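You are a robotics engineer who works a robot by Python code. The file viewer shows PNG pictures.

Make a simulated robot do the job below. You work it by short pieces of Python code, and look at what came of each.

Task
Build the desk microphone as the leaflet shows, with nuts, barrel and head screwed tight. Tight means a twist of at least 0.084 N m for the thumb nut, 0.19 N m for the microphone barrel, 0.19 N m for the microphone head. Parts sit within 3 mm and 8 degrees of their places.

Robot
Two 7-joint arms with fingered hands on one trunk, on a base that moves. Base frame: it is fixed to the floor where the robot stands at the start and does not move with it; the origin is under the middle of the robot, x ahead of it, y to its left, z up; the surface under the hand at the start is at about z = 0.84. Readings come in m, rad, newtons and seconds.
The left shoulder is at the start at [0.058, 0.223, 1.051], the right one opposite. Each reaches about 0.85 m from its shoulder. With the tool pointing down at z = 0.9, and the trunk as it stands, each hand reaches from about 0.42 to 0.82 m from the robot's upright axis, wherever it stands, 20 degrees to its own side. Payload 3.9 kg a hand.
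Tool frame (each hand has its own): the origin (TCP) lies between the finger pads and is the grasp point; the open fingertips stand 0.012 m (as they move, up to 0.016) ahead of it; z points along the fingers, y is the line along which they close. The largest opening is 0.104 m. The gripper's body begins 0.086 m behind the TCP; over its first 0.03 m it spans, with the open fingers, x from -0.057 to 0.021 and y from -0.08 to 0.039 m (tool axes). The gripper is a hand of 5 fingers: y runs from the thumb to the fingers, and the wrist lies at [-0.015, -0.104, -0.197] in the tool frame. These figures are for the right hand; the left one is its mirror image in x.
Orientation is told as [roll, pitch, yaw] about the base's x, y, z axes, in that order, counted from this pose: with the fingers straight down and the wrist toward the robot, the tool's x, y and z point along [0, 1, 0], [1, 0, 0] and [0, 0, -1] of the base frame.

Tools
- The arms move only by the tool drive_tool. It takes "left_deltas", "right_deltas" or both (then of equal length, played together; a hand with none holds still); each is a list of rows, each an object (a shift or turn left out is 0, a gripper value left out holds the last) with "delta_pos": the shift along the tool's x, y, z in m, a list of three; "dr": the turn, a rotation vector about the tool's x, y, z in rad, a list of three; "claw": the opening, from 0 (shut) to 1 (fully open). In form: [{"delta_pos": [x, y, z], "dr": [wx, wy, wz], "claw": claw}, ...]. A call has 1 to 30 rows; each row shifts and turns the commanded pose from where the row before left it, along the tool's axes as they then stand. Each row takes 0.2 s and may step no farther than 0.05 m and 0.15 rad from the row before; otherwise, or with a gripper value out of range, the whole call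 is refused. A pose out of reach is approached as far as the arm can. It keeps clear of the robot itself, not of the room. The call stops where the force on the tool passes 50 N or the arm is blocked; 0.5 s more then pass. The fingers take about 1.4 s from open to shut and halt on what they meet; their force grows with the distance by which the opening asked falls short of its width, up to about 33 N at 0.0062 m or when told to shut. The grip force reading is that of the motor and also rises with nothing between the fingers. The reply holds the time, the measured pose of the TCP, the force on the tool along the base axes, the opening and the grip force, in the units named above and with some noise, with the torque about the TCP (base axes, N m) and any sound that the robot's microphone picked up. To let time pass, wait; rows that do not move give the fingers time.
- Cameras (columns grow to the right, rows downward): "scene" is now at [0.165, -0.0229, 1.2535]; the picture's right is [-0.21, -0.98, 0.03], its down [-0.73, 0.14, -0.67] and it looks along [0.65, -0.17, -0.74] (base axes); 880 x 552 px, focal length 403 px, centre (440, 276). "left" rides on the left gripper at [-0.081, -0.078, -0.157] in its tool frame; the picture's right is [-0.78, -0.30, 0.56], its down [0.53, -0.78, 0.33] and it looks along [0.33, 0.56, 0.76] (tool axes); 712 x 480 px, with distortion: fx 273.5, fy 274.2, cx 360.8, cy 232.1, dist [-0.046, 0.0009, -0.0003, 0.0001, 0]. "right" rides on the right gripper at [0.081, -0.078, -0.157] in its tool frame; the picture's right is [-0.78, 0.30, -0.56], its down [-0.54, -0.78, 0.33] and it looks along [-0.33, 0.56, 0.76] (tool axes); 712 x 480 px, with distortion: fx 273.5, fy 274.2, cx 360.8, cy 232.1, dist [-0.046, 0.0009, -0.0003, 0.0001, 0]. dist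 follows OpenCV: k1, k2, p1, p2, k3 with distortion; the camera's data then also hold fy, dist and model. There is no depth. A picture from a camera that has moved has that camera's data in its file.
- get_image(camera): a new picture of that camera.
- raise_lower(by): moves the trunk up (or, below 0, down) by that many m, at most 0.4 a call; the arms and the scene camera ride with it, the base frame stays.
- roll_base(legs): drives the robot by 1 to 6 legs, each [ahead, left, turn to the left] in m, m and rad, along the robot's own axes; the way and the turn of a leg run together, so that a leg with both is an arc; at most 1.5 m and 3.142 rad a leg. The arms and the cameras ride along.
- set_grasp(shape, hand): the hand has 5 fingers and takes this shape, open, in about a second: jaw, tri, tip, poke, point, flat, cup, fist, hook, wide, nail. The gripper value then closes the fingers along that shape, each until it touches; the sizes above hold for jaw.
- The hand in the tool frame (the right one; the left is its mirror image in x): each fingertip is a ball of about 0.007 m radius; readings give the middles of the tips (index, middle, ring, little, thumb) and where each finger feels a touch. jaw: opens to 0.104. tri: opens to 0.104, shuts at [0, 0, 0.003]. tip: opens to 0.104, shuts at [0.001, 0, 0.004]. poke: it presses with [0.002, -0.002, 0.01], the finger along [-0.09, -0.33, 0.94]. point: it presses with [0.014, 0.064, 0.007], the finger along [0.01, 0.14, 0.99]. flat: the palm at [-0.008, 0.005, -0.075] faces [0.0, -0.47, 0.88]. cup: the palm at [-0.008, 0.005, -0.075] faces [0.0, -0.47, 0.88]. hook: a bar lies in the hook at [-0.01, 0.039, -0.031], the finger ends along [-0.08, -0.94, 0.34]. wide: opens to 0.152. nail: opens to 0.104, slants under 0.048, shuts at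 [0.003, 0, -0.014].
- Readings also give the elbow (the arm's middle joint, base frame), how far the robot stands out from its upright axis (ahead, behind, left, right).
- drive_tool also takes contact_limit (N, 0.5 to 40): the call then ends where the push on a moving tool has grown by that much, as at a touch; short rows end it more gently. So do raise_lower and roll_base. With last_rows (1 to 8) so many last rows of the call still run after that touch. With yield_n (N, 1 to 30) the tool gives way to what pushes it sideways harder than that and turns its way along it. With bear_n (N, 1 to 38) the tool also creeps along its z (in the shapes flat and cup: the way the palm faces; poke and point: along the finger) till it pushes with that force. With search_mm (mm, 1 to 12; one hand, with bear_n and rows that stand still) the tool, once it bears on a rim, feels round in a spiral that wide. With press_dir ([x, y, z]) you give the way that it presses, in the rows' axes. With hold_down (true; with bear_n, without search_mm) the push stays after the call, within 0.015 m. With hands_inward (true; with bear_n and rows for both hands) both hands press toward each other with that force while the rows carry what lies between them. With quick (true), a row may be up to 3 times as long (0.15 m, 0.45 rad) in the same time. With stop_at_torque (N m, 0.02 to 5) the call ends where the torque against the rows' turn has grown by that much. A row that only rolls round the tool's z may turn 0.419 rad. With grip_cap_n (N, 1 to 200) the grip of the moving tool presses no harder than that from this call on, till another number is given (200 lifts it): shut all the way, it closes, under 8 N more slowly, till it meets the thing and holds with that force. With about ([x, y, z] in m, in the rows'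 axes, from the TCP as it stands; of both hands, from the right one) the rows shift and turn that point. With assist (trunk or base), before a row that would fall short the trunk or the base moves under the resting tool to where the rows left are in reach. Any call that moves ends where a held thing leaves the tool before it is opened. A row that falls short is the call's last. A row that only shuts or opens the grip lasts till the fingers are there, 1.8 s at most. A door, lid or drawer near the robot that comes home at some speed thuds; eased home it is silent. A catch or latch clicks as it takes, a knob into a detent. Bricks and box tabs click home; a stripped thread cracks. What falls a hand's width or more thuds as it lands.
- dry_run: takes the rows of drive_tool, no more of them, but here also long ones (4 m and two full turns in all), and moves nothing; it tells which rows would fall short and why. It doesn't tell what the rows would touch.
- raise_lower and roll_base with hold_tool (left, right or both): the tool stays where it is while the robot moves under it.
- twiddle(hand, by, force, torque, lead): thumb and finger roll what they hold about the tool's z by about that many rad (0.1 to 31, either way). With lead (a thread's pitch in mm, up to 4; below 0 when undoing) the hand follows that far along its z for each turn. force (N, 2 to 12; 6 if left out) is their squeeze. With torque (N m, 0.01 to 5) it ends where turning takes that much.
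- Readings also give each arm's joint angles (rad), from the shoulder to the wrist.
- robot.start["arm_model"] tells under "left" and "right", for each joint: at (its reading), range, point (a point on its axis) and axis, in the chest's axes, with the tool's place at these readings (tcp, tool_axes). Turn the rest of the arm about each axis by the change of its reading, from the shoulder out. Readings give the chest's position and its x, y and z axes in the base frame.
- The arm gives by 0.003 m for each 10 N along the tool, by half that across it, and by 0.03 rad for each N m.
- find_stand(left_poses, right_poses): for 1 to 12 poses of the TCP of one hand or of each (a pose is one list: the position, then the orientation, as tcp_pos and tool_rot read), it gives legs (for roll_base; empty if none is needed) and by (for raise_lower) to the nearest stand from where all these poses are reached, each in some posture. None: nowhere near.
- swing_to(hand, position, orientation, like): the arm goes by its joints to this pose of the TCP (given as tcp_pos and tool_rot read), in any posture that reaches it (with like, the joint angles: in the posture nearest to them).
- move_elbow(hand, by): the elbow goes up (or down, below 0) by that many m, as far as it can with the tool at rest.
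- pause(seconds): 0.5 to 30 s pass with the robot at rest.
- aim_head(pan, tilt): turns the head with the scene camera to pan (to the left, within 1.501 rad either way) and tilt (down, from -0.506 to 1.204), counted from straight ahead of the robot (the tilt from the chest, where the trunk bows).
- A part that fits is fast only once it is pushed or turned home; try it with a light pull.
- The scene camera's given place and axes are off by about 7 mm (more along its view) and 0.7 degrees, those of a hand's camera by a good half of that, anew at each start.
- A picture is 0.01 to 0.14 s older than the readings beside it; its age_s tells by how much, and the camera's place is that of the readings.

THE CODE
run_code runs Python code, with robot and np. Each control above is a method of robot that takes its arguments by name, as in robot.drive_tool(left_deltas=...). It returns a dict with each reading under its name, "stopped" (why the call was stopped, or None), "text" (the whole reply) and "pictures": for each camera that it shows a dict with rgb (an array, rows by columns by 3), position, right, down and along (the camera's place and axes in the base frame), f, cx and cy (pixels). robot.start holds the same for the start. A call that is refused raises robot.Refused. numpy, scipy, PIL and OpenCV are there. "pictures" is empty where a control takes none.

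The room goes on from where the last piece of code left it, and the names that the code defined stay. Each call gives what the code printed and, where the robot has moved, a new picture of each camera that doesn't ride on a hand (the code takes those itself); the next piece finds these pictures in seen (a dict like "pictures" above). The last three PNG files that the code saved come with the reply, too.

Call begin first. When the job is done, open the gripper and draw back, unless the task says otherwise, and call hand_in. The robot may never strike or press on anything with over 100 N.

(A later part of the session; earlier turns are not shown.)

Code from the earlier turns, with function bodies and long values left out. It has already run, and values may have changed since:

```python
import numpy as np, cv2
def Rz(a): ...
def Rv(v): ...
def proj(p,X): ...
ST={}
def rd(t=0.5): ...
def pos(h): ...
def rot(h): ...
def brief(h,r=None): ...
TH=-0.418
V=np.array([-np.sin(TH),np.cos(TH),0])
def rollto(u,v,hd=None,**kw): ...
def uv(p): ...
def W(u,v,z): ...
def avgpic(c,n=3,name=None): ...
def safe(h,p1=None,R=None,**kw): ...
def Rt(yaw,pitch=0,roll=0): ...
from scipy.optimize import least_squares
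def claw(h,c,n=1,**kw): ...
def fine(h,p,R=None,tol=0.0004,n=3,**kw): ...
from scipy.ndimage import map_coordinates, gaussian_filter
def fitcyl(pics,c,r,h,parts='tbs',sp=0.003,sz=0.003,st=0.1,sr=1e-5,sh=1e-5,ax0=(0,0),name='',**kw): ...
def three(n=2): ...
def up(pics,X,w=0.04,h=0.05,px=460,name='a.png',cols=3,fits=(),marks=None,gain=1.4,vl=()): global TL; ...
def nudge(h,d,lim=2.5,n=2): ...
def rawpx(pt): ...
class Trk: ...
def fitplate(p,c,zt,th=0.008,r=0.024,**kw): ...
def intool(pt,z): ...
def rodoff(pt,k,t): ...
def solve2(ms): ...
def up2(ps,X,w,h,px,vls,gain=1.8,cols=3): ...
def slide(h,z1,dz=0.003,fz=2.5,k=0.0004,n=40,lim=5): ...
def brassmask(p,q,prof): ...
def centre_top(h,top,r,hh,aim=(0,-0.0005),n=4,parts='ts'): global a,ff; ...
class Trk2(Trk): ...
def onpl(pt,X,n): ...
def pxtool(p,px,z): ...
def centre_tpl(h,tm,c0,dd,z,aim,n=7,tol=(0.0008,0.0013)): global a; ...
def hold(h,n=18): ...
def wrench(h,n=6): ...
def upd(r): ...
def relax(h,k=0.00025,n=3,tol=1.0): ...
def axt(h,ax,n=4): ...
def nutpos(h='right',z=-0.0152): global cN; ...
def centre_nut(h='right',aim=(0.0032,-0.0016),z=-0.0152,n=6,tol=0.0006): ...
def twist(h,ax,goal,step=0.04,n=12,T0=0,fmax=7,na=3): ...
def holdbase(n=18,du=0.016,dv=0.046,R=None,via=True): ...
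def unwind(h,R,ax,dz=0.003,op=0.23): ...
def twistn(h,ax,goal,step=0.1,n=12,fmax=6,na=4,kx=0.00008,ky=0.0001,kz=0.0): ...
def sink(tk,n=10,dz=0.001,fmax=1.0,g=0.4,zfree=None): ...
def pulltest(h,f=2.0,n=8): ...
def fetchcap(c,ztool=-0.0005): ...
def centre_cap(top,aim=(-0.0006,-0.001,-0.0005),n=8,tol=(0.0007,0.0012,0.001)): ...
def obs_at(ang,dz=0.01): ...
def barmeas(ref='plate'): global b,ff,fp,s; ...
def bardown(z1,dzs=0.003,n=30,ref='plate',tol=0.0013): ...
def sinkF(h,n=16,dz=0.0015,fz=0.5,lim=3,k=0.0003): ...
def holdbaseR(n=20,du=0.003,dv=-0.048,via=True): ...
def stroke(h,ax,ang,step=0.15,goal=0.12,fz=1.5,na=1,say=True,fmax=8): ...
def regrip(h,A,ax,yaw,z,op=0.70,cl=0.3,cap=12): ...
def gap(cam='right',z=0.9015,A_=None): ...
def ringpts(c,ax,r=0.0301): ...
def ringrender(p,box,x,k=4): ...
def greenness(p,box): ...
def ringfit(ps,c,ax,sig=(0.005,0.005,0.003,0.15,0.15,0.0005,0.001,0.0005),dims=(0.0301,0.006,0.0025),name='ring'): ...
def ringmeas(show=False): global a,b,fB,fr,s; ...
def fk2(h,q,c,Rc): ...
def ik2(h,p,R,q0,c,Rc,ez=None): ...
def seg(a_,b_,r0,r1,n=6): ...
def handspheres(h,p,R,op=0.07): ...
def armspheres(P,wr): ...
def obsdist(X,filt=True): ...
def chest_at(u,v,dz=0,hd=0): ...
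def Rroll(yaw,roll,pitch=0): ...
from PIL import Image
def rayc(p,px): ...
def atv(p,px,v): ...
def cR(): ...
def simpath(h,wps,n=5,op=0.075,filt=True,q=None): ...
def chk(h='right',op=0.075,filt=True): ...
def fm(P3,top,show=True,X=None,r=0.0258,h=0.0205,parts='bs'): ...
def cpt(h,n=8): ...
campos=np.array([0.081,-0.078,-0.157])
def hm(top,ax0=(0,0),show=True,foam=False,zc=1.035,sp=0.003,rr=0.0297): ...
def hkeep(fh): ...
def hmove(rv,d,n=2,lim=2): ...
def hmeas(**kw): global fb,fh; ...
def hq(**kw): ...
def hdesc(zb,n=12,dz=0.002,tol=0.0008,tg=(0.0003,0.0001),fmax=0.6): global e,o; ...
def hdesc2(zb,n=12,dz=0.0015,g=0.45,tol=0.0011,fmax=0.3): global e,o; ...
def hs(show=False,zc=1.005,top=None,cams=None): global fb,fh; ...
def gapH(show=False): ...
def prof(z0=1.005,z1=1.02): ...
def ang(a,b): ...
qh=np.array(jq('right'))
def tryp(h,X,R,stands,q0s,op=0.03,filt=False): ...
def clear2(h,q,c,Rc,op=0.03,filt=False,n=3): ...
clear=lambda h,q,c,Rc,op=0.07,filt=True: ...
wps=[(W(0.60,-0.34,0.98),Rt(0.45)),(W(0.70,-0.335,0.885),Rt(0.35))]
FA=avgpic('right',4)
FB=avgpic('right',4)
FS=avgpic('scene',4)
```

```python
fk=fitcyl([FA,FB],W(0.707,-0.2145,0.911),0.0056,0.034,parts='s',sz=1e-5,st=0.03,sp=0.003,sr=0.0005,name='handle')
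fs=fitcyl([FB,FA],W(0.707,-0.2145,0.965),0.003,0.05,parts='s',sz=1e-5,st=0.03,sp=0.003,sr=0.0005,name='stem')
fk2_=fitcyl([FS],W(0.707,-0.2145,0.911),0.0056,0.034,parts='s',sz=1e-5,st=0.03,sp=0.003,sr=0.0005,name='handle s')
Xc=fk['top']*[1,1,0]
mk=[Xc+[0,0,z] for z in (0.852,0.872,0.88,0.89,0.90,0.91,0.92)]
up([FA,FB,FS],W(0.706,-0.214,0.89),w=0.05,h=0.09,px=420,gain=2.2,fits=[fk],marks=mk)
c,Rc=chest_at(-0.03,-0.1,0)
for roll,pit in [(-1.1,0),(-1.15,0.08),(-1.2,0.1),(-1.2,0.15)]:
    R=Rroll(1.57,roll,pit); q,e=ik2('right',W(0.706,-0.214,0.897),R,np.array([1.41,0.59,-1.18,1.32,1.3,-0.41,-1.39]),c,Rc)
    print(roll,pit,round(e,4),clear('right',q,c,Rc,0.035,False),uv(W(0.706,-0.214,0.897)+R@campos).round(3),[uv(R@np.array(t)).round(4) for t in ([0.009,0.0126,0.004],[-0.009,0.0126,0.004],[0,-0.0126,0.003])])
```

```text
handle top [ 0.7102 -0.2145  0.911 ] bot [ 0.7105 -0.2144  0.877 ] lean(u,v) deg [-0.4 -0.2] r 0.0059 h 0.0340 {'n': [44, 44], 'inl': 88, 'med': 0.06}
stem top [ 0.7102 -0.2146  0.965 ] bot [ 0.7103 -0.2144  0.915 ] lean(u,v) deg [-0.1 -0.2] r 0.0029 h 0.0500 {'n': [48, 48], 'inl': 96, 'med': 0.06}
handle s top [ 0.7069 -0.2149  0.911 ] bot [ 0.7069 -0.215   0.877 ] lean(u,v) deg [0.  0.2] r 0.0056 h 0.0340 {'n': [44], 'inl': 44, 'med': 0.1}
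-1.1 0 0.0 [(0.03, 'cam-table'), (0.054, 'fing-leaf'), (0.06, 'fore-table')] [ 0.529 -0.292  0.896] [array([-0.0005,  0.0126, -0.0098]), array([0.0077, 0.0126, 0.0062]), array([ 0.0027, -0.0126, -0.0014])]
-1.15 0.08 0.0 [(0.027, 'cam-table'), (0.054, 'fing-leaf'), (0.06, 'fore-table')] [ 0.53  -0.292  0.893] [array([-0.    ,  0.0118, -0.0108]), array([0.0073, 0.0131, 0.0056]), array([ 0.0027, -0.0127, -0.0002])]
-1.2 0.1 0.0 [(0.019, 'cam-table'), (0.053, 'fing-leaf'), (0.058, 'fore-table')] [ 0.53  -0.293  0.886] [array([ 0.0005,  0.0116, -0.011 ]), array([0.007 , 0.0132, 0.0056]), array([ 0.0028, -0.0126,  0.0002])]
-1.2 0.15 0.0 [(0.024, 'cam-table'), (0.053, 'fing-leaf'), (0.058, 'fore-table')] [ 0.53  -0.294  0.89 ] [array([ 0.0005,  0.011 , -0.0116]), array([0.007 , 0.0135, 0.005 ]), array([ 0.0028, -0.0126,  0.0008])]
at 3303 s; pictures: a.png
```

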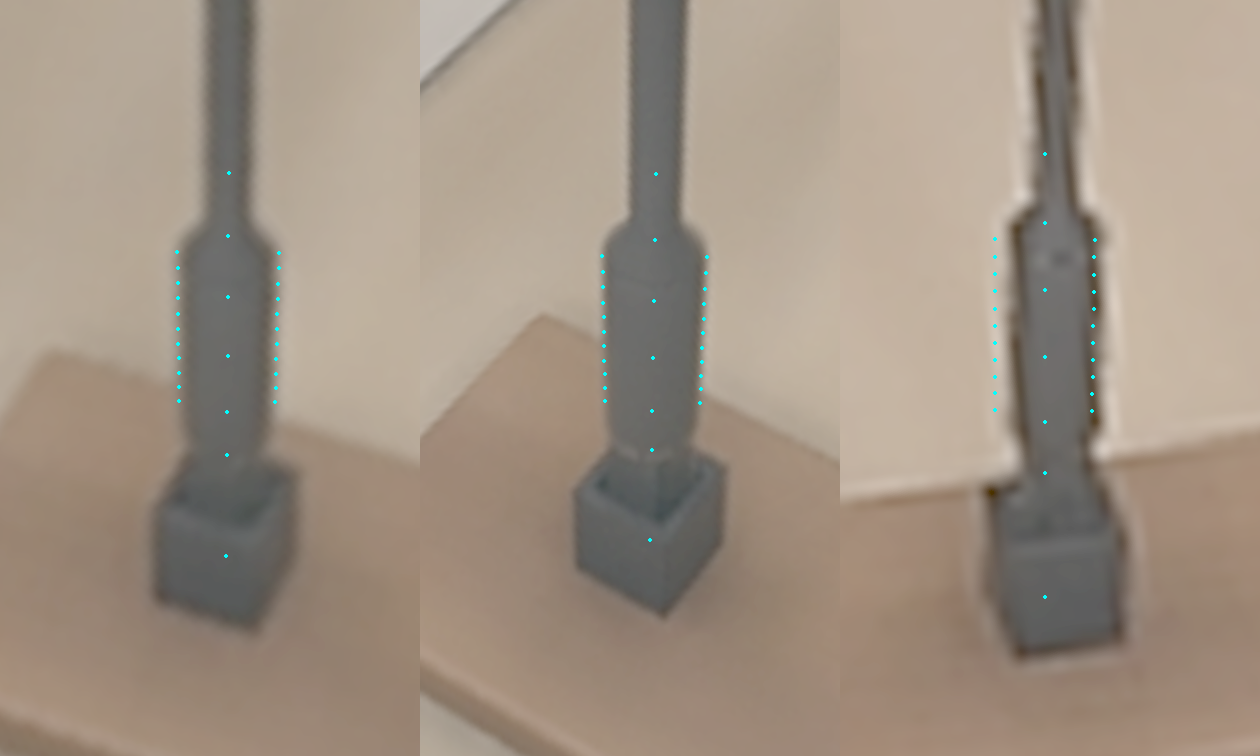

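```python
safe('right',W(0.61,-0.35,0.99),Rt(0.6),step=0.025); chk(op=0.02)
rollto(-0.03,-0.10); chk(op=0.02); chk('left',0.02)
RF=Rroll(1.57,-1.15,0.08)
wps=[(W(0.52,-0.30,1.02),Rroll(1.2,-0.4,0)),(W(0.58,-0.24,0.98),RF),(W(0.64,-0.215,0.915),RF),(W(0.705,-0.215,0.897),RF)]
simpath('right',wps,op=0.04)
```

```text
R t=3304 p [ 0.414  -0.5671  0.9902] rpy [-0.003 -0.005  0.177] F [0.0, 0.9, -0.4] T [-0.01, -0.01, -0.01] w 0.0202 g 0.0 | stop: None
  at [ 0.6087 -0.3503  0.9901] elb [ 0.294 -0.578  1.086] [(0.087, 'fing-filter'), (0.096, 'palm-filter'), (0.183, 'wrist-filter')] F [ 0.1 -0.   0.4]
base uv [-0.0332 -0.1001 -0.417 ] None ['stops so far: 1']
  at [ 0.5007 -0.3804  0.9904] elb [ 0.182 -0.608  1.082] [(0.195, 'fing-filter'), (0.199, 'palm-filter'), (0.213, 'palm-table')] F [ 0.  -0.  -0.1]
  at [0.2737 0.266  1.1211] elb [0.016 0.453 1.07 ] [(0.254, 'palm-mic'), (0.334, 'wrist-mic'), (0.352, 'upper-table')] F [ 0.  -0.1  0.1]
[ 0.52 -0.3   1.02] err 0.0 worst (0.147, 'fing-filter') end [(0.147, 'fing-filter'), (0.168, 'palm-filter'), (0.22, 'upper-table')] elbow [ 0.229 -0.572  1.085] [ 1.81  0.94 -1.21  1.76  1.61 -1.24 -0.47]
[ 0.58 -0.24  0.98] err 0.0 worst (0.105, 'fing-filter') end [(0.105, 'fing-filter'), (0.11, 'cam-table'), (0.136, 'fore-table')] elbow [ 0.229 -0.561  0.981] [ 1.31  0.88 -0.96  1.95  1.02 -0.79 -0.97]
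[ 0.64  -0.215  0.915] err 0.0 worst (0.045, 'cam-table') end [(0.045, 'cam-table'), (0.05, 'fing-filter'), (0.078, 'fore-table')] elbow [ 0.255 -0.515  0.939] [ 1.21  0.69 -0.96  1.7   0.95 -0.69 -1.12]
[ 0.705 -0.215  0.897] err 0.0 worst (0.007, 'fing-filter') end [(0.007, 'fing-filter'), (0.027, 'cam-table'), (0.042, 'palm-filter')] elbow [ 0.284 -0.479  0.945] [ 1.28  0.56 -1.    1.37  1.15 -0.59 -1.39]
at 3307 s; pictures: scene
```

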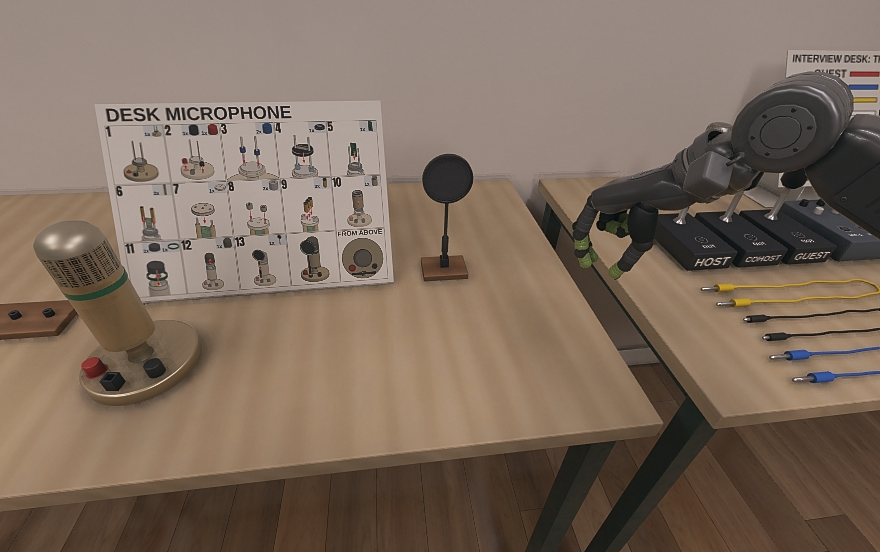

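```python
claw('right',0.36,grip_cap_n=5)
for p_,R_ in wps[:2]:
    safe('right',p_,R_,step=0.025,rstep=0.1); chk(op=0.04)
safe('right',W(0.62,-0.218,0.93),RF,step=0.02); chk(op=0.04)
safe('right',W(0.655,-0.216,0.905),RF,step=0.015,contact_limit=3); chk(op=0.04)
FC=avgpic('right',4); FS=avgpic('scene',3); print(uv(np.array(FC['position'])))
Xc=W(0.708,-0.215,0)
mk=[Xc+[0,0,z] for z in (0.852,0.872,0.88,0.89,0.90,0.91,0.92)]
up([FC,FS],W(0.708,-0.215,0.895),w=0.08,h=0.12,px=520,gain=1.8,marks=mk)
Image.fromarray(np.clip(FC['rgb'],0,255).astype('uint8')).save('r.png')
```

```text
R t=3310 p [ 0.3518 -0.4849  1.0194] rpy [-0.404 -0.002  0.78 ] F [-0.7, 0.6, 0.6] T [0.02, 0.01, 0.01] w 0.0371 g 0.0 | stop: None
  at [ 0.5183 -0.3003  1.0191] elb [ 0.227 -0.576  1.087] [(0.151, 'fing-filter'), (0.172, 'palm-filter'), (0.227, 'upper-table')] F [0.1 0.1 0. ]
R t=3313 p [ 0.4341 -0.4555  0.9835] rpy [-1.154  0.08   1.15 ] F [-0.1, 0.0, 0.4] T [-0.03, -0.01, 0.04] w 0.0371 g 0.0 | stop: None
  at [ 0.5814 -0.2403  0.9832] elb [ 0.228 -0.578  1.042] [(0.105, 'fing-filter'), (0.115, 'cam-table'), (0.155, 'palm-table')] F [-0.1  0.5  0.6]
R t=3316 p [ 0.4792 -0.4515  0.9298] rpy [-1.149  0.079  1.158] F [-0.4, -0.2, 0.1] T [0.02, -0.02, -0.06] w 0.0371 g 0.1 | stop: None
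  at [ 0.6211 -0.2181  0.9299] elb [ 0.257 -0.552  1.015] [(0.063, 'cam-table'), (0.069, 'fing-filter'), (0.102, 'fing-leaf')] F [ 0.3  0.3 -0.4]
R t=3318 p [ 0.5117 -0.4647  0.9037] rpy [-1.147  0.082  1.149] F [0.6, 0.2, -0.1] T [-0.01, 0.0, -0.01] w 0.0371 g 0.1 | stop: None
  at [ 0.656  -0.2168  0.9038] elb [ 0.271 -0.533  1.009] [(0.037, 'cam-table'), (0.038, 'fing-filter'), (0.07, 'fing-leaf')] F [ 0.1  0.2 -0.1]
[ 0.4748 -0.2924  0.8983]
at 3319 s; pictures: scene, a.png, r.png
```

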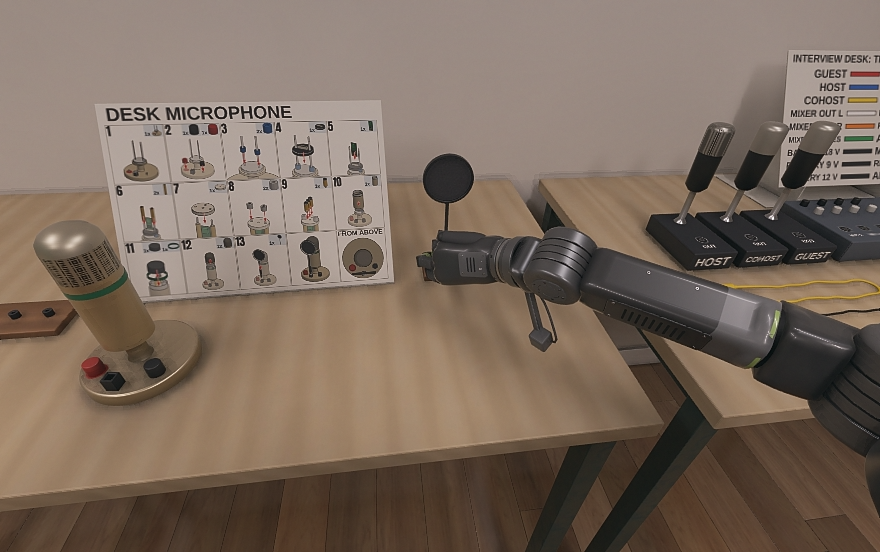

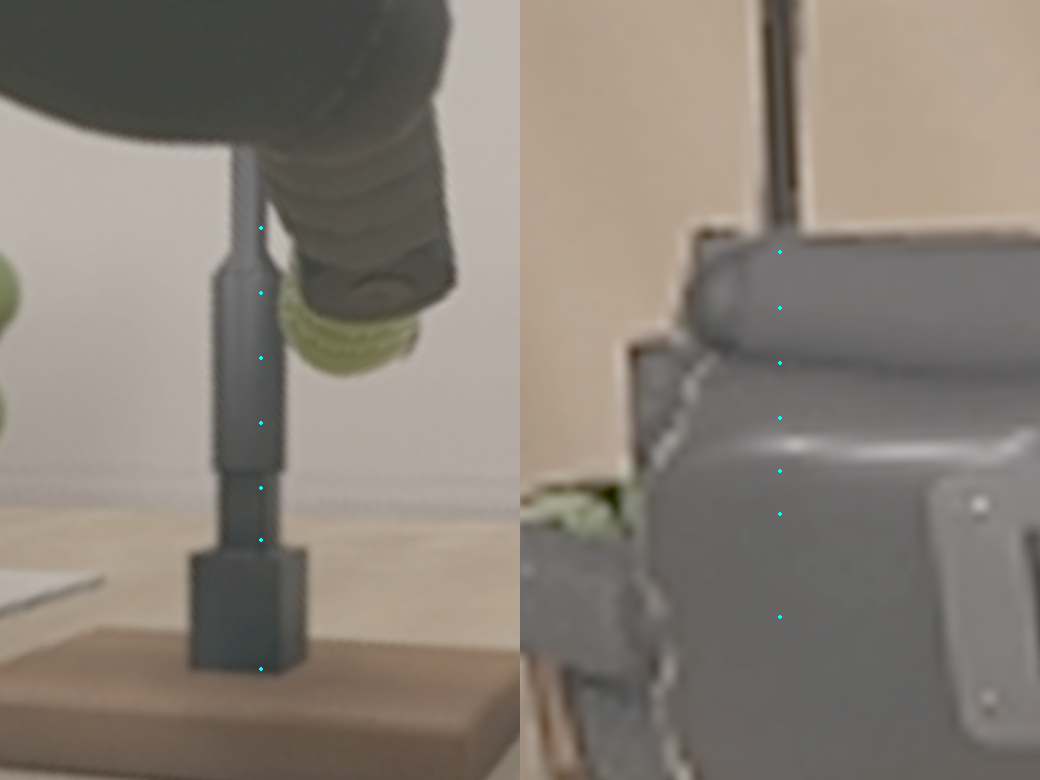

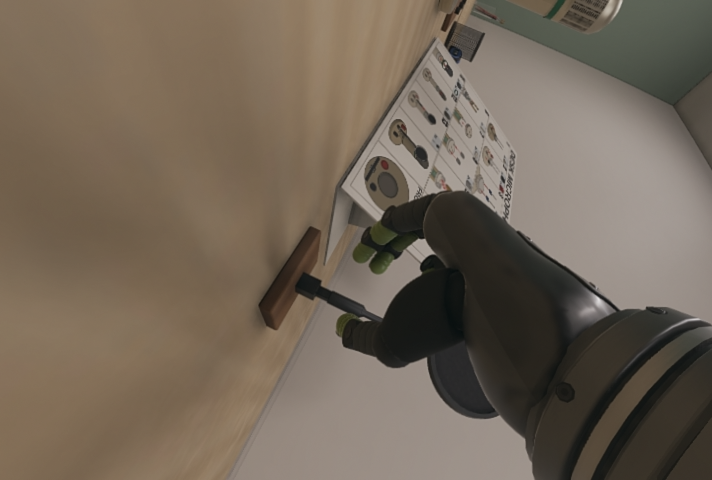

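```python
fine('right',W(0.704,-0.2135,0.900),RF,tol=0.001,n=2,step=0.01,contact_limit=1.5); chk(op=0.04)
claw('right',0.22,grip_cap_n=3); rd()
FD=avgpic('right',4)
tips=[pos('right')+rot('right')@np.array(t) for t in ST['right_fingertips']]
print([(uv(t)*1000).round(1) for t in tips])
fk=fitcyl([FD],W(0.7065,-0.2135,0.882),0.0045,0.011,parts='s',sz=1e-5,st=0.01,sp=0.002,sr=0.0005,name='peg')
up([FD],W(0.7065,-0.214,0.895),w=0.08,h=0.09,px=700,gain=1.8,marks=[tips[0],tips[1],tips[4]]+[W(0.7065,-0.2135,z) for z in (0.8705,0.8825,0.913)])
```

```text
R t=3323 p [ 0.5563 -0.4804  0.8984] rpy [-1.15   0.073  1.15 ] F [0.0, 0.0, 0.5] T [-0.03, -0.05, -0.01] w 0.0371 g 0.0 | stop: None
  at [ 0.7034 -0.2132  0.8984] elb [ 0.292 -0.501  1.017] [(0.009, 'fing-filter'), (0.032, 'cam-table'), (0.043, 'palm-filter')] F [0.4 0.2 0.4]
[array([ 704.4, -195.6,  887.7]), array([ 711. , -195.2,  903.5]), array([ 663.4, -217. ,  943.7]), array([ 662.3, -216.8,  957.1]), array([ 705.6, -233.4,  898.8])]
peg top [ 0.707 -0.215  0.882] bot [ 0.707  -0.2149  0.871 ] lean(u,v) deg [ 0. -0.] r 0.0050 h 0.0110 {'n': [14], 'inl': 14, 'med': 0.02}
at 3325 s; pictures: scene, a.png
```

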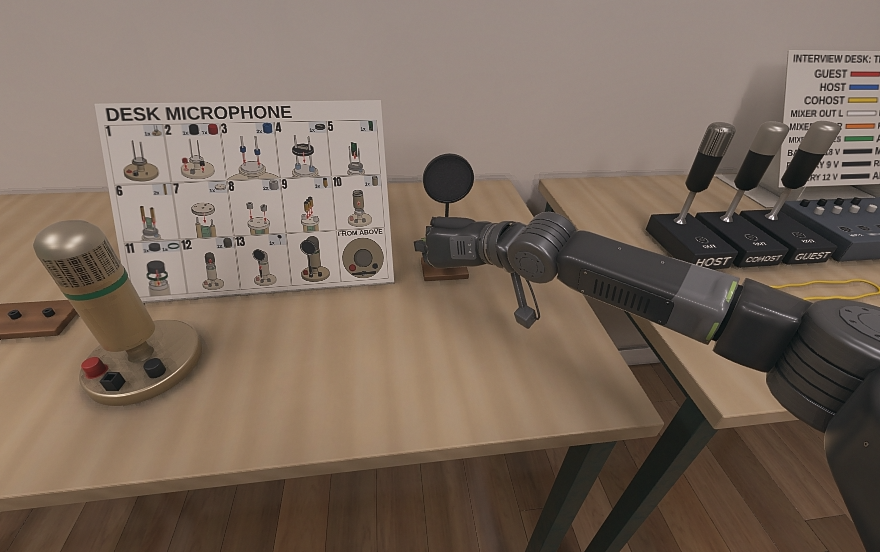

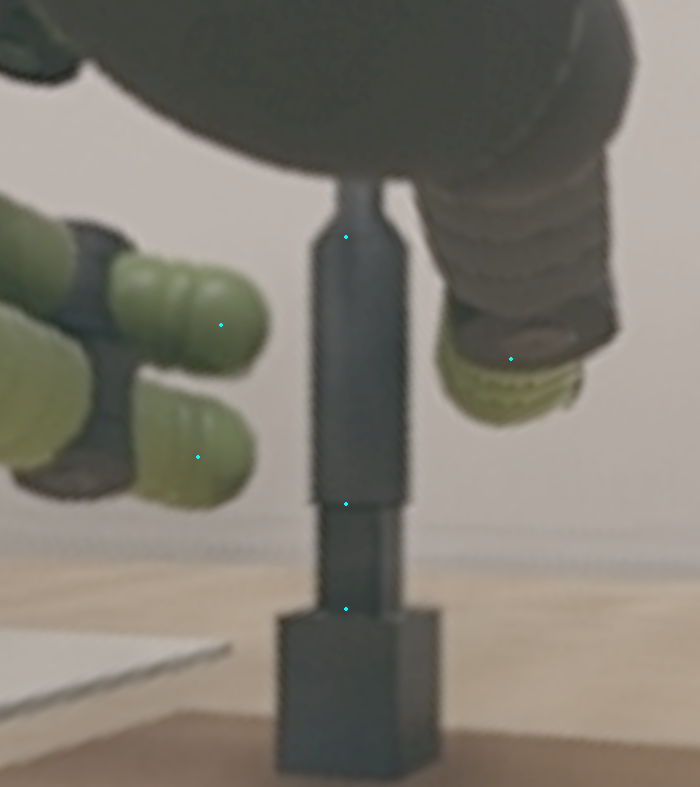

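```python
nudge('right',W(0,-0.0005,0.001),lim=1.5)
r=claw('right',0.0,n=4,grip_cap_n=3); brief('right')
def touchavg(h='right',n=6):
    T=[];P=[];F=[]
    for i in range(n):
        rd(); t=ST[h+'_touch']
        if t: T.append([x if x else [np.nan]*3 for x in t]); P.append(ST[h+'_fingertips']); F.append(ST[h+'_mean force'])
    T=np.nanmean(np.array(T,float),0); P=np.mean(P,0); R=rot(h)
    for i in (0,1,4): print(i,'tip',(uv(R@P[i])*1000).round(1),'normal',(uv(R@(T[i]-P[i]))*1000).round(1))
    print('others',T[2],T[3],'F',uv(np.mean(F,0)).round(2),'w',ST[h+'_grip_width'],'g',ST[h+'_finger_force'])
import warnings; warnings.simplefilter('ignore')
touchavg()
FD=avgpic('right',3)
up([FD],W(0.7065,-0.214,0.895),w=0.08,h=0.09,px=700,gain=1.8)
```

```text
R t=3328 p [ 0.5556 -0.4799  0.8996] rpy [-1.15   0.073  1.15 ] F [0.3, 1.5, 1.2] T [0.06, 0.01, -0.06] w 0.0002 g 2.3 | stop: None
0 tip [  0.6   9.2 -12.3] normal [ 1.4 -4.9  0.9]
1 tip [ 7.4 10.1  5.5] normal [-1.4 -6.   0.2]
4 tip [  3.8 -13.1  -0.8] normal [1.  5.2 0.3]
others [nan nan nan] [nan nan nan] F [-0.56  0.94  0.57] w 0.0036 g 2.9
at 3331 s; pictures: scene, a.png
```

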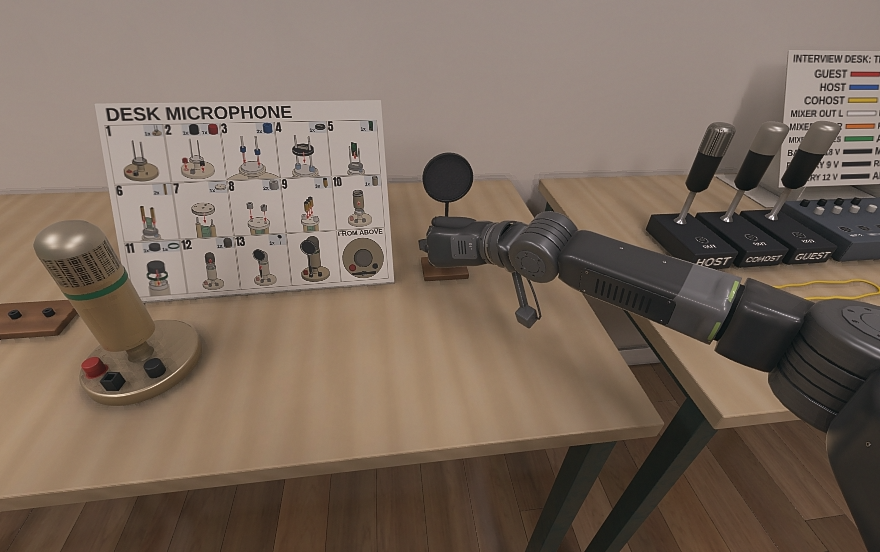

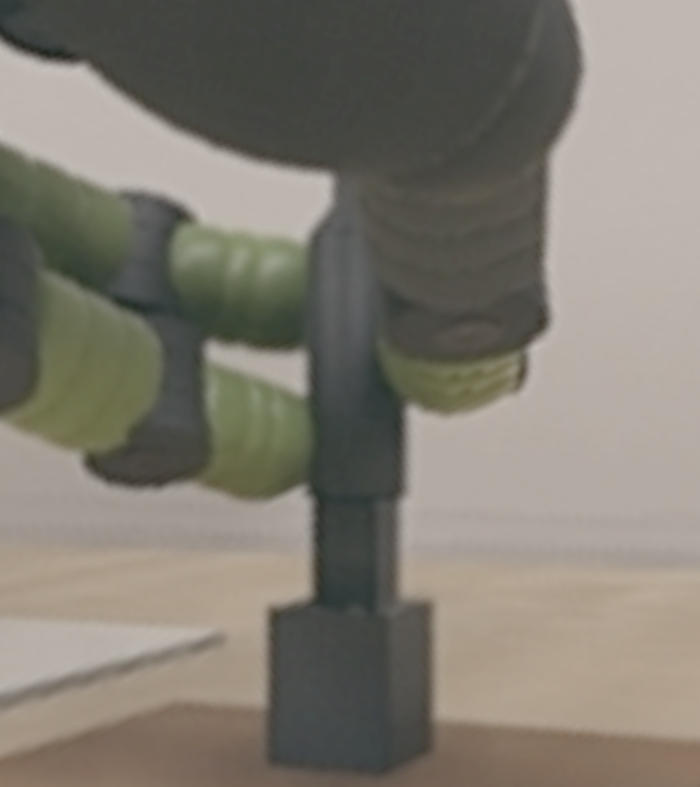

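```python
r=claw('right',0.0,n=3,grip_cap_n=7); rd(); print(uv(np.array(ST['right_mean force'])).round(1),ST['right_grip_width'])
r=claw('right',0.0,n=3,grip_cap_n=12); touchavg(n=4)
for i in range(4):
    F=np.array(ST['right_mean force'])*[1,1,0]
    d=(np.clip(0.0003*F,-0.0006,0.0006) if np.linalg.norm(F)>0.6 else np.zeros(3))+[0,0,0.0015]
    nudge('right',d,lim=3); print((uv(pos('right'))*1000).round(1),uv(np.array(ST['right_mean force'])).round(1))
FD=avgpic('right',3)
up([FD],W(0.7065,-0.214,0.885),w=0.10,h=0.10,px=700,gain=1.8)
```

```text
[-1.1  1.8  0.3] 0.0019
0 tip [  1.6   8.7 -11.5] normal [ 1.1 -4.8  0.6]
1 tip [6.9 8.6 5.1] normal [-1.4 -4.4 -0.3]
4 tip [  3.3 -12.   -0.8] normal [ 0.4  5.  -0.1]
others [nan nan nan] [nan nan nan] F [-1.12  1.16  0.16] w 0.0008 g 12.2
[ 701.6 -213.7  902.3] [-0.6  0.9 -0.9]
[ 696.5 -213.3  904.3] [-10.   -0.8   1.4]
[ 696.3 -213.2  904.5] [-8.4 -0.6 -0.3]
[ 696.9 -211.8  905.4] [-8.1 -0.8 -2.5]
at 3340 s; pictures: scene, a.png
```

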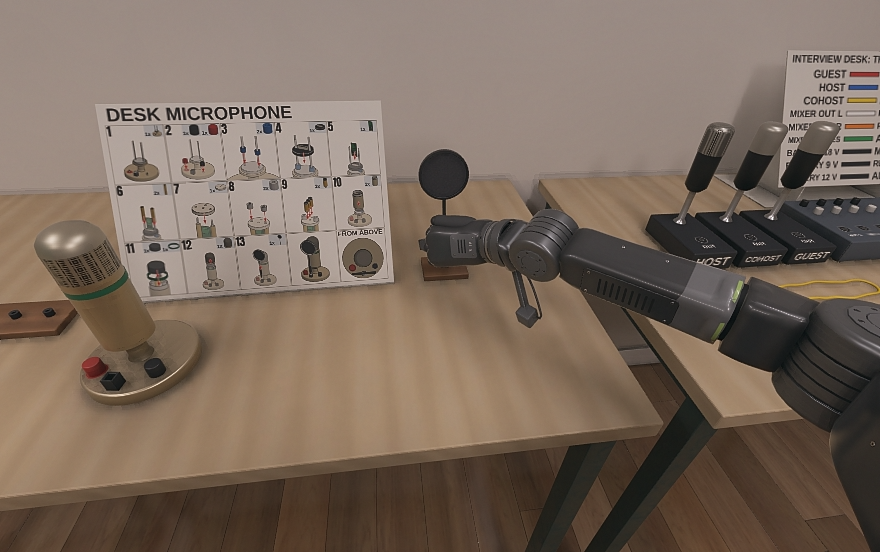

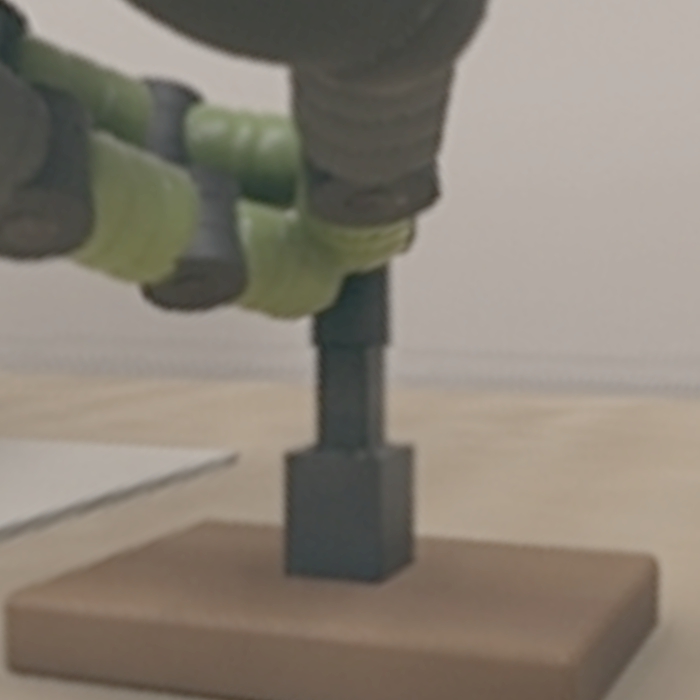

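```python
touchavg(n=2)
r=claw('right',0.0,n=2,grip_cap_n=4); rd(); print(uv(np.array(ST['right_mean force'])).round(1))
r=claw('right',0.15); r=claw('right',0.28); rd(); print(r['stopped'],uv(np.array(ST['right_mean force'])).round(1),ST['right_touch'],uv(pos('right')))
FD=avgpic('right',3)
up([FD],W(0.7065,-0.214,0.885),w=0.10,h=0.10,px=700,gain=1.8)
```

```text
0 tip [-0.5  2.6 -9.9] normal [nan nan nan]
1 tip [6.1 8.3 6.6] normal [ 3.6 -5.  -1.1]
4 tip [ 1.5 -5.6 -1.6] normal [ 4.9  1.5 -1.2]
others [nan nan nan] [nan nan nan] F [-8.15 -0.9  -2.45] w 0.0007 g 10.2
[-7.7 -0.8 -2.5]
None [-0.3 -0.3 -0.3] None [ 0.6964 -0.2129  0.905 ]
at 3346 s; pictures: scene, a.png
```

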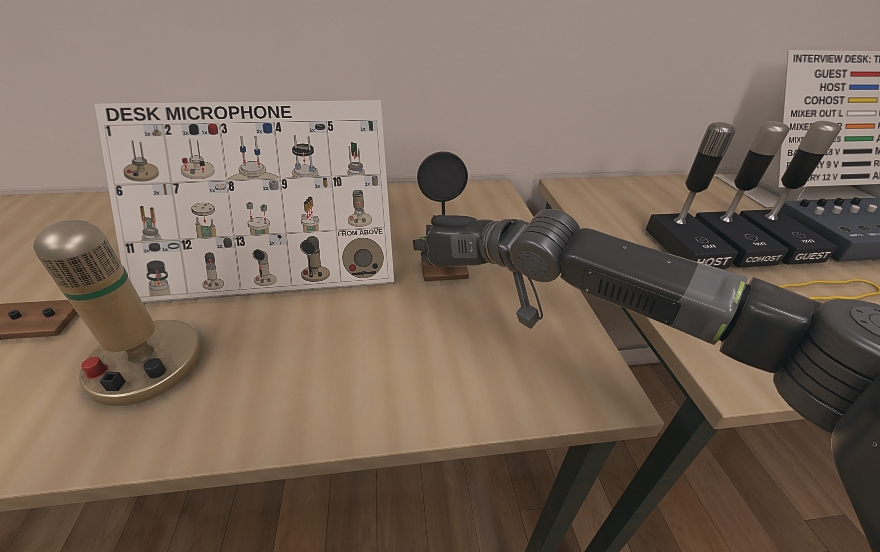

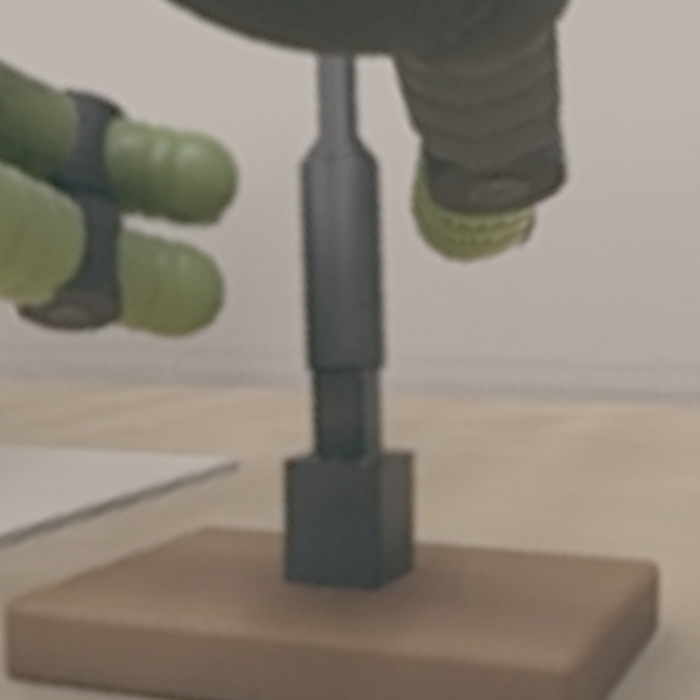

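```python
safe('right',W(0.65,-0.215,0.912),RF,step=0.015,contact_limit=3)
safe('right',W(0.58,-0.24,0.98),RF,step=0.025); chk(op=0.03)
safe('right',W(0.52,-0.28,1.06),Rroll(1.0,-0.3,0),step=0.025,rstep=0.1); chk(op=0.03)
safe('right',W(0.52,-0.26,1.10),Rt(0.2),step=0.025,rstep=0.1); chk(op=0.03)
r=upd(robot.raise_lower(by=0.07)); rd(); print(r['stopped'],uv(np.array(ST['chest position'])))
rollto(0.06,-0.06); chk(op=0.03); chk('left',0.02)
simpath('right',[(W(0.66,-0.215,1.11),Rt(0)),(W(0.707,-0.215,1.10),Rt(0)),(W(0.707,-0.215,1.055),Rt(0))],op=0.035)
```

```text
R t=3348 p [ 0.5097 -0.461   0.914 ] rpy [-1.154  0.07   1.148] F [0.6, -0.2, 0.0] T [0.01, -0.01, 0.02] w 0.0278 g 0.0 | stop: None
R t=3350 p [ 0.4323 -0.4536  0.9793] rpy [-1.151  0.083  1.16 ] F [-0.2, 0.2, 0.3] T [0.01, 0.0, 0.0] w 0.0278 g 0.1 | stop: None
  at [ 0.579  -0.2393  0.9798] elb [ 0.228 -0.576  1.038] [(0.105, 'fing-filter'), (0.111, 'cam-table'), (0.151, 'palm-table')] F [-0.3  0.1 -0.2]
R t=3353 p [ 0.363  -0.4685  1.059 ] rpy [-0.297  0.002  0.586] F [-0.3, 0.2, -0.2] T [0.04, -0.03, -0.01] w 0.0278 g 0.1 | stop: None
  at [ 0.5221 -0.281   1.0591] elb [ 0.253 -0.547  1.111] [(0.147, 'fing-filter'), (0.169, 'palm-filter'), (0.234, 'upper-table')] F [ 0.   0.3 -0.2]
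R t=3356 p [ 0.3699 -0.4458  1.1018] rpy [-0.004 -0.006 -0.221] F [0.1, 0.3, -0.8] T [0.02, -0.02, -0.01] w 0.0278 g 0.2 | stop: None
  at [ 0.5196 -0.2576  1.1022] elb [ 0.268 -0.514  1.156] [(0.158, 'fing-filter'), (0.187, 'palm-filter'), (0.272, 'upper-table')] F [ 0.1  0.2 -0.2]
None [-0.0435 -0.0986  1.1378]
base uv [ 0.0606 -0.065  -0.418 ] None ['stops so far: 1']
  at [ 0.6078 -0.2208  1.1706] elb [ 0.374 -0.44   1.168] [(0.115, 'fing-filter'), (0.183, 'palm-filter'), (0.24, 'fing-leaf')] F [ 0.4 -0.   0. ]
  at [0.3646 0.3063 1.1895] elb [0.093 0.492 1.151] [(0.257, 'palm-mic'), (0.335, 'wrist-mic'), (0.349, 'upper-table')] F [ 0.1 -0.  -0.1]
[ 0.66  -0.215  1.11 ] err 0.0001 worst (0.034, 'fing-filter') end [(0.034, 'fing-filter'), (0.109, 'palm-filter'), (0.164, 'fing-leaf')] elbow [ 0.354 -0.443  1.229] [ 1.96  0.59 -1.53  1.43  1.32 -1.39  0.86]
[ 0.707 -0.215  1.1  ] err 0.0 worst (0.023, 'fing-filter') end [(0.027, 'fing-filter'), (0.095, 'palm-filter'), (0.128, 'fing-leaf')] elbow [ 0.375 -0.412  1.214] [ 1.89  0.48 -1.48  1.2   1.28 -1.36  0.73]
[ 0.707 -0.215  1.055] err 0.0 worst (0.011, 'fing-filter') end [(0.011, 'fing-filter'), (0.052, 'palm-filter'), (0.107, 'fing-leaf')] elbow [ 0.377 -0.421  1.187] [ 1.79  0.51 -1.46  1.27  1.2  -1.32  0.78]
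at 3361 s; pictures: scene
```

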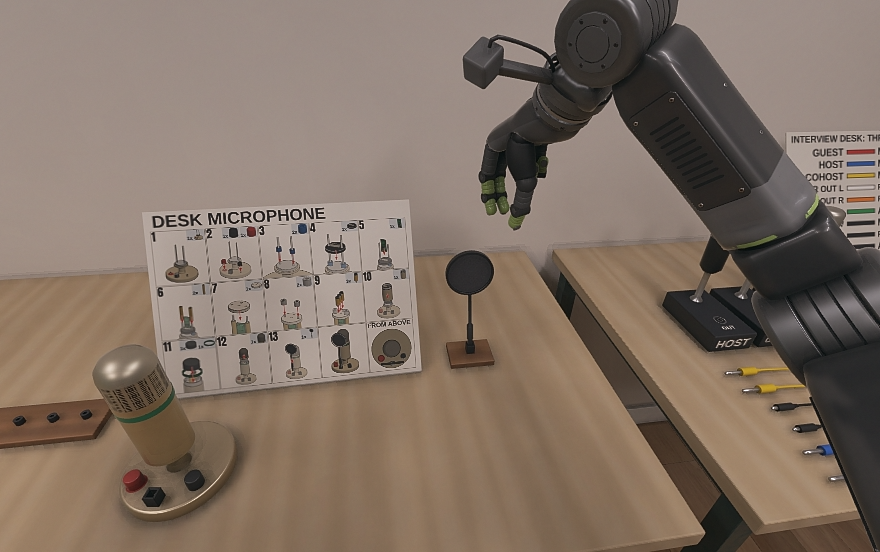

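```python
safe('right',W(0.68,-0.225,1.12),Rt(0),step=0.02); chk(op=0.03)
RL2=Rt(-1.1,-0.1); PL2=W(0.63,0.02,1.10)
simpath('left',[(W(0.50,0.15,1.19),RL2),(PL2,RL2)],op=0.02)
safe('left',W(0.50,0.15,1.19),RL2); safe('left',PL2,RL2,step=0.025); chk('left',0.02)
P3=three(3)
fs=fitcyl(P3,W(0.707,-0.211,0.965),0.0029,0.048,parts='s',sz=1e-5,st=0.06,sp=0.005,sr=0.0002,name='stem')
Dc=fs['top']+fs['ax']*(1.02-fs['top'][2]); print(uv(Dc))
mk=[Dc+0.045*(np.cos(a)*V+np.sin(a)*fs['ax']) for a in np.arange(0,6.28,0.3)]
up(P3,W(0.707,-0.212,0.97),w=0.14,h=0.26,px=400,fits=[fs],marks=mk,gain=1.8)
```

```text
R t=3362 p [ 0.5305 -0.4822  1.1182] rpy [-0.004  0.005 -0.412] F [0.4, 0.0, 0.2] T [-0.03, 0.03, 0.03] w 0.0278 g 0.0 | stop: None
  at [ 0.6807 -0.2269  1.1186] elb [ 0.388 -0.412  1.149] [(0.037, 'fing-filter'), (0.115, 'palm-filter'), (0.162, 'fing-leaf')] F [-0.4  0.3 -0.1]
[0.5  0.15 1.19] err 0.0 worst (0.196, 'palm-mic') end [(0.196, 'palm-mic'), (0.238, 'wrist-mic'), (0.252, 'fore-mic')] elbow [0.275 0.43  1.197] [ 1.92  0.98 -1.16  1.67  2.03 -1.46 -0.24]
[0.63 0.02 1.1 ] err 0.0 worst (0.113, 'fore-mic') end [(0.113, 'fore-mic'), (0.135, 'upper-mic'), (0.168, 'fing-leaf')] elbow [0.378 0.317 1.161] [ 1.71  0.53 -1.18  1.31  1.73 -1.29 -0.3 ]
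L t=3365 p [ 0.5191 -0.0665  1.1883] rpy [-0.002 -0.1   -1.517] F [-0.1, 0.4, 0.1] T [-0.03, 0.01, -0.03] w 0.0 g 0.1 | stop: None
L t=3368 p [ 0.5828 -0.2386  1.1033] rpy [-0.001 -0.099 -1.518] F [-0.5, -0.2, 1.2] T [0.04, 0.01, 0.0] w 0.0 g 0.1 | stop: None
  at [0.63   0.0186 1.103 ] elb [0.382 0.31  1.147] [(0.104, 'fore-mic'), (0.12, 'upper-mic'), (0.172, 'fing-leaf')] F [ 0.1  0.1 -0.1]
stem top [ 0.7113 -0.2092  0.965 ] bot [ 0.7091 -0.2116  0.9171] lean(u,v) deg [2.7 2.8] r 0.0028 h 0.0480 {'n': [48, 48, 48], 'inl': 142, 'med': 0.05}
[ 0.7139 -0.2065  1.0199]
at 3369 s; pictures: scene, a.png
```

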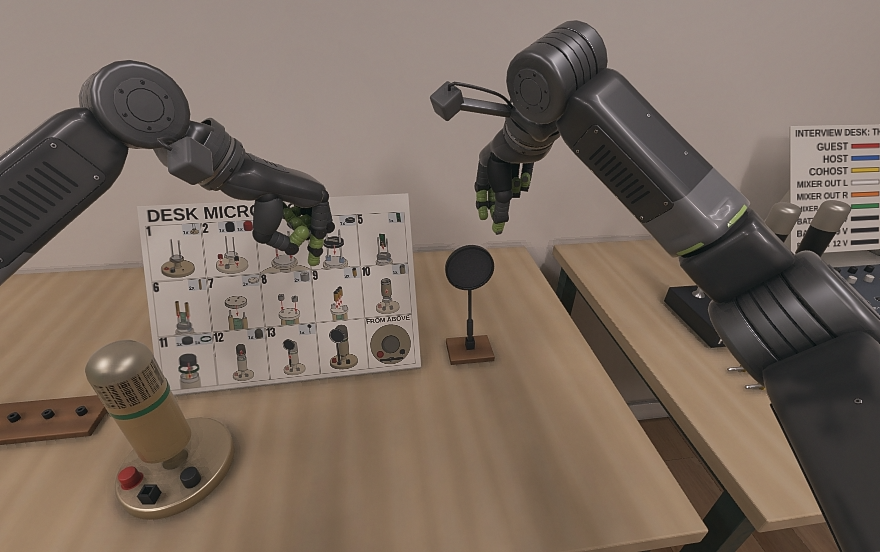

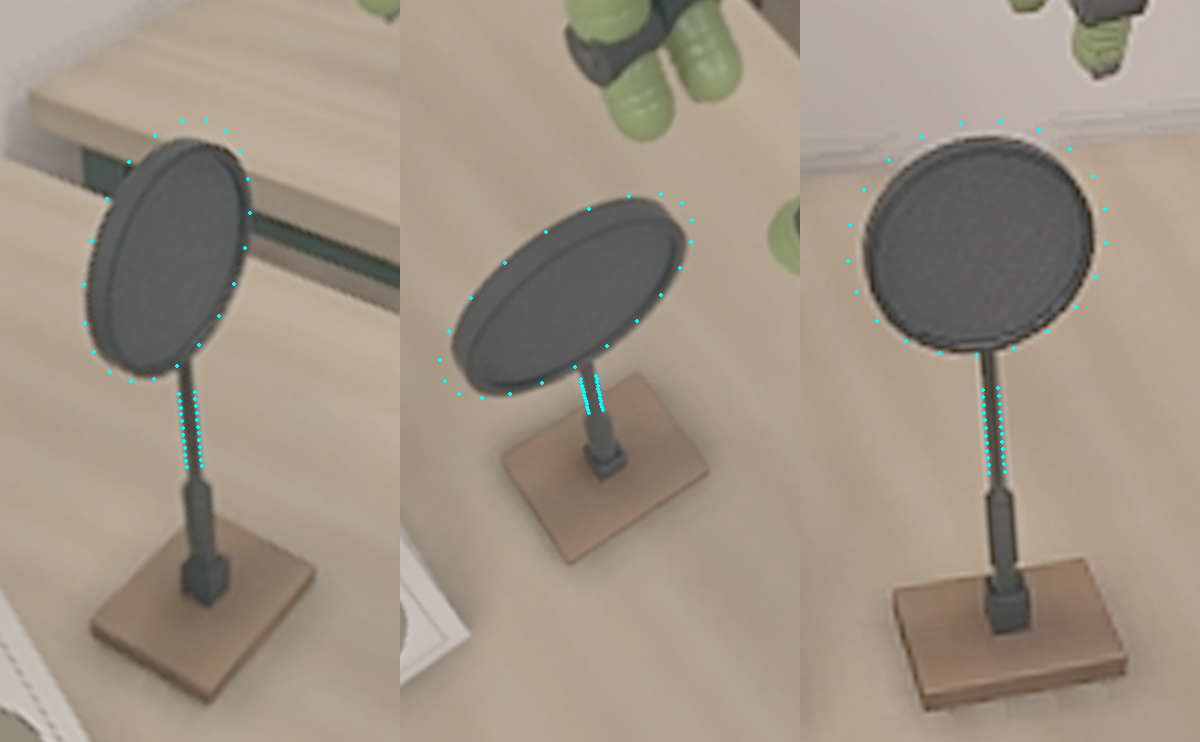

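```python
from scipy.spatial import ConvexHull
from skimage import measure if False else None
```

```text
Traceback (most recent call last):
  File "code332", line 3
    from skimage import measure if False else None
                                ^^
SyntaxError: invalid syntax
at 3369 s; pictures: none, as the robot has not moved
```

```python
from scipy.spatial import ConvexHull
def discpts(c,ax,yaw,R_=0.040,t=0.004,n=48):
    nrm=Rz(TH+yaw)@np.array([1.,0,0]); nrm=nrm-ax*(nrm@ax); nrm/=np.linalg.norm(nrm); sd=np.cross(ax,nrm)
    a=np.arange(n)*2*np.pi/n; ring=c+R_*(np.outer(np.cos(a),sd)+np.outer(np.sin(a),ax))
    return np.vstack([ring+t*nrm,ring-t*nrm])
def hullsd(q,E):
    H=ConvexHull(q); return (E@H.equations[:,:2].T+H.equations[:,2]).max(1)
def discedges(p,q,rng=3):
    H=ConvexHull(q); Vx=q[H.vertices]; g=np.asarray(p['rgb']).astype(float).mean(2); E=[]
    for i in range(len(Vx)):
        a,b=Vx[i],Vx[(i+1)%len(Vx)]; L=np.linalg.norm(b-a)
        if L<0.3: continue
        nn=np.array([(b-a)[1],-(b-a)[0]])/L; m=(a+b)/2; s=np.arange(-rng-2,rng+2.01,0.25); P=m+np.outer(s,nn)
        if P.min()<1 or P[:,0].max()>g.shape[1]-2 or P[:,1].max()>g.shape[0]-2: continue
        v=map_coordinates(g,[P[:,1],P[:,0]],order=1); d=np.gradient(gaussian_filter(v,1.5)); j=8+d[8:-8].argmax()
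        if v[min(j+8,len(v)-1)]-v[max(j-8,0)]>35 and v[max(j-8,0)]<65: E.append(P[j])
    return np.array(E).reshape(-1,2)
def discfit(ps,c,ax,yaw,R_=0.040,t=0.004,sR=0.002,sc=0.005,rngs=(5,3,2)):
    x=np.r_[c,yaw,R_,t]; x0=x.copy(); sig=np.array([sc,sc,sc,0.15,sR,sR/2])
    for rg in rngs:
        Es=[discedges(p,proj(p,discpts(x[:3],ax,*x[3:])),rg) for p in ps]
        def f(x): return np.concatenate([hullsd(proj(p,discpts(x[:3],ax,*x[3:])),E)/0.4 for p,E in zip(ps,Es) if len(E)]+[(x-x0)/sig])
        x=least_squares(f,x,loss='soft_l1',x_scale=[.001,.001,.001,.03,.001,.001],diff_step=None).x
    print('disc',uv(x[:3]).round(4),'yaw %.3f R %.4f t %.4f'%tuple(x[3:]),[len(E) for E in Es],'med',np.median(abs(f(x)[:-6]))*0.4)
    return dict(c=x[:3],yaw=x[3],R=x[4],t=x[5],pts=lambda p:discpts(x[:3],ax,*x[3:],n=24))
fd=discfit(P3,fs['top']+fs['ax']*(1.0175-fs['top'][2]),fs['ax'],0.0)
up(P3,fd['c'],w=0.12,h=0.12,px=480,fits=[fd],gain=1.8)
```

```text
disc [ 0.7149 -0.2071  1.0171] yaw -0.009 R 0.0397 t 0.0041 [46, 49, 49] med 0.24229206618041843
at 3369 s; pictures: a.png
```

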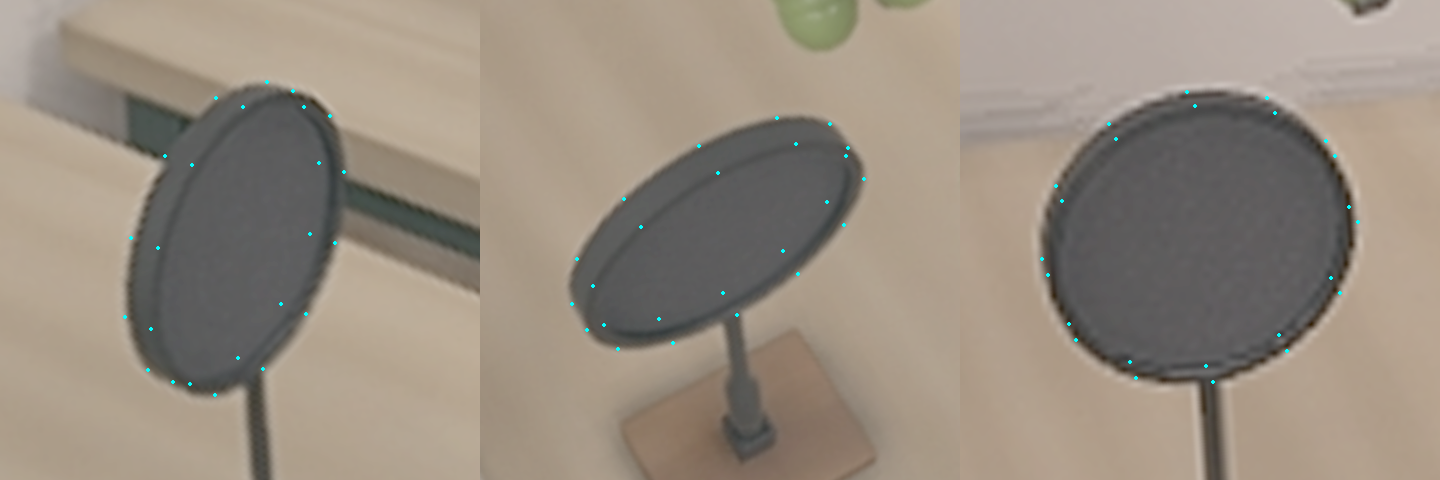

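```python
axf=fs['ax']; Rg=Rv(np.cross([0,0,1.],axf))@Rt(-0.009)
Tg=fd['c']+0.0287*axf-Rg@np.array([0,-0.001,0])
claw('right',0.30,grip_cap_n=4)
safe('right',Tg+0.035*axf,Rg,step=0.015)
fine('right',Tg,Rg,tol=0.001,n=2,step=0.006,contact_limit=1.5); chk(op=0.03,filt=False)
P3=three(2)
up(P3,fd['c']+0.02*axf,w=0.12,h=0.12,px=480,fits=[fd],gain=1.6)
```

```text
R t=3371 p [ 0.5773 -0.4792  1.0818] rpy [-0.048  0.049 -0.424] F [-0.8, 0.7, 0.2] T [0.0, 0.03, 0.01] w 0.0305 g 0.0 | stop: None
R t=3374 p [ 0.5707 -0.4787  1.0455] rpy [-0.048  0.046 -0.432] F [-0.2, -0.1, -0.6] T [0.01, -0.05, -0.02] w 0.0305 g 0.0 | stop: None
  at [ 0.7162 -0.2055  1.0453] elb [ 0.398 -0.379  1.127] [(0.093, 'fing-leaf'), (0.125, 'palm-leaf'), (0.209, 'wrist-leaf')] F [-0.1  0.1 -0.2]
at 3375 s; pictures: scene, a.png
```

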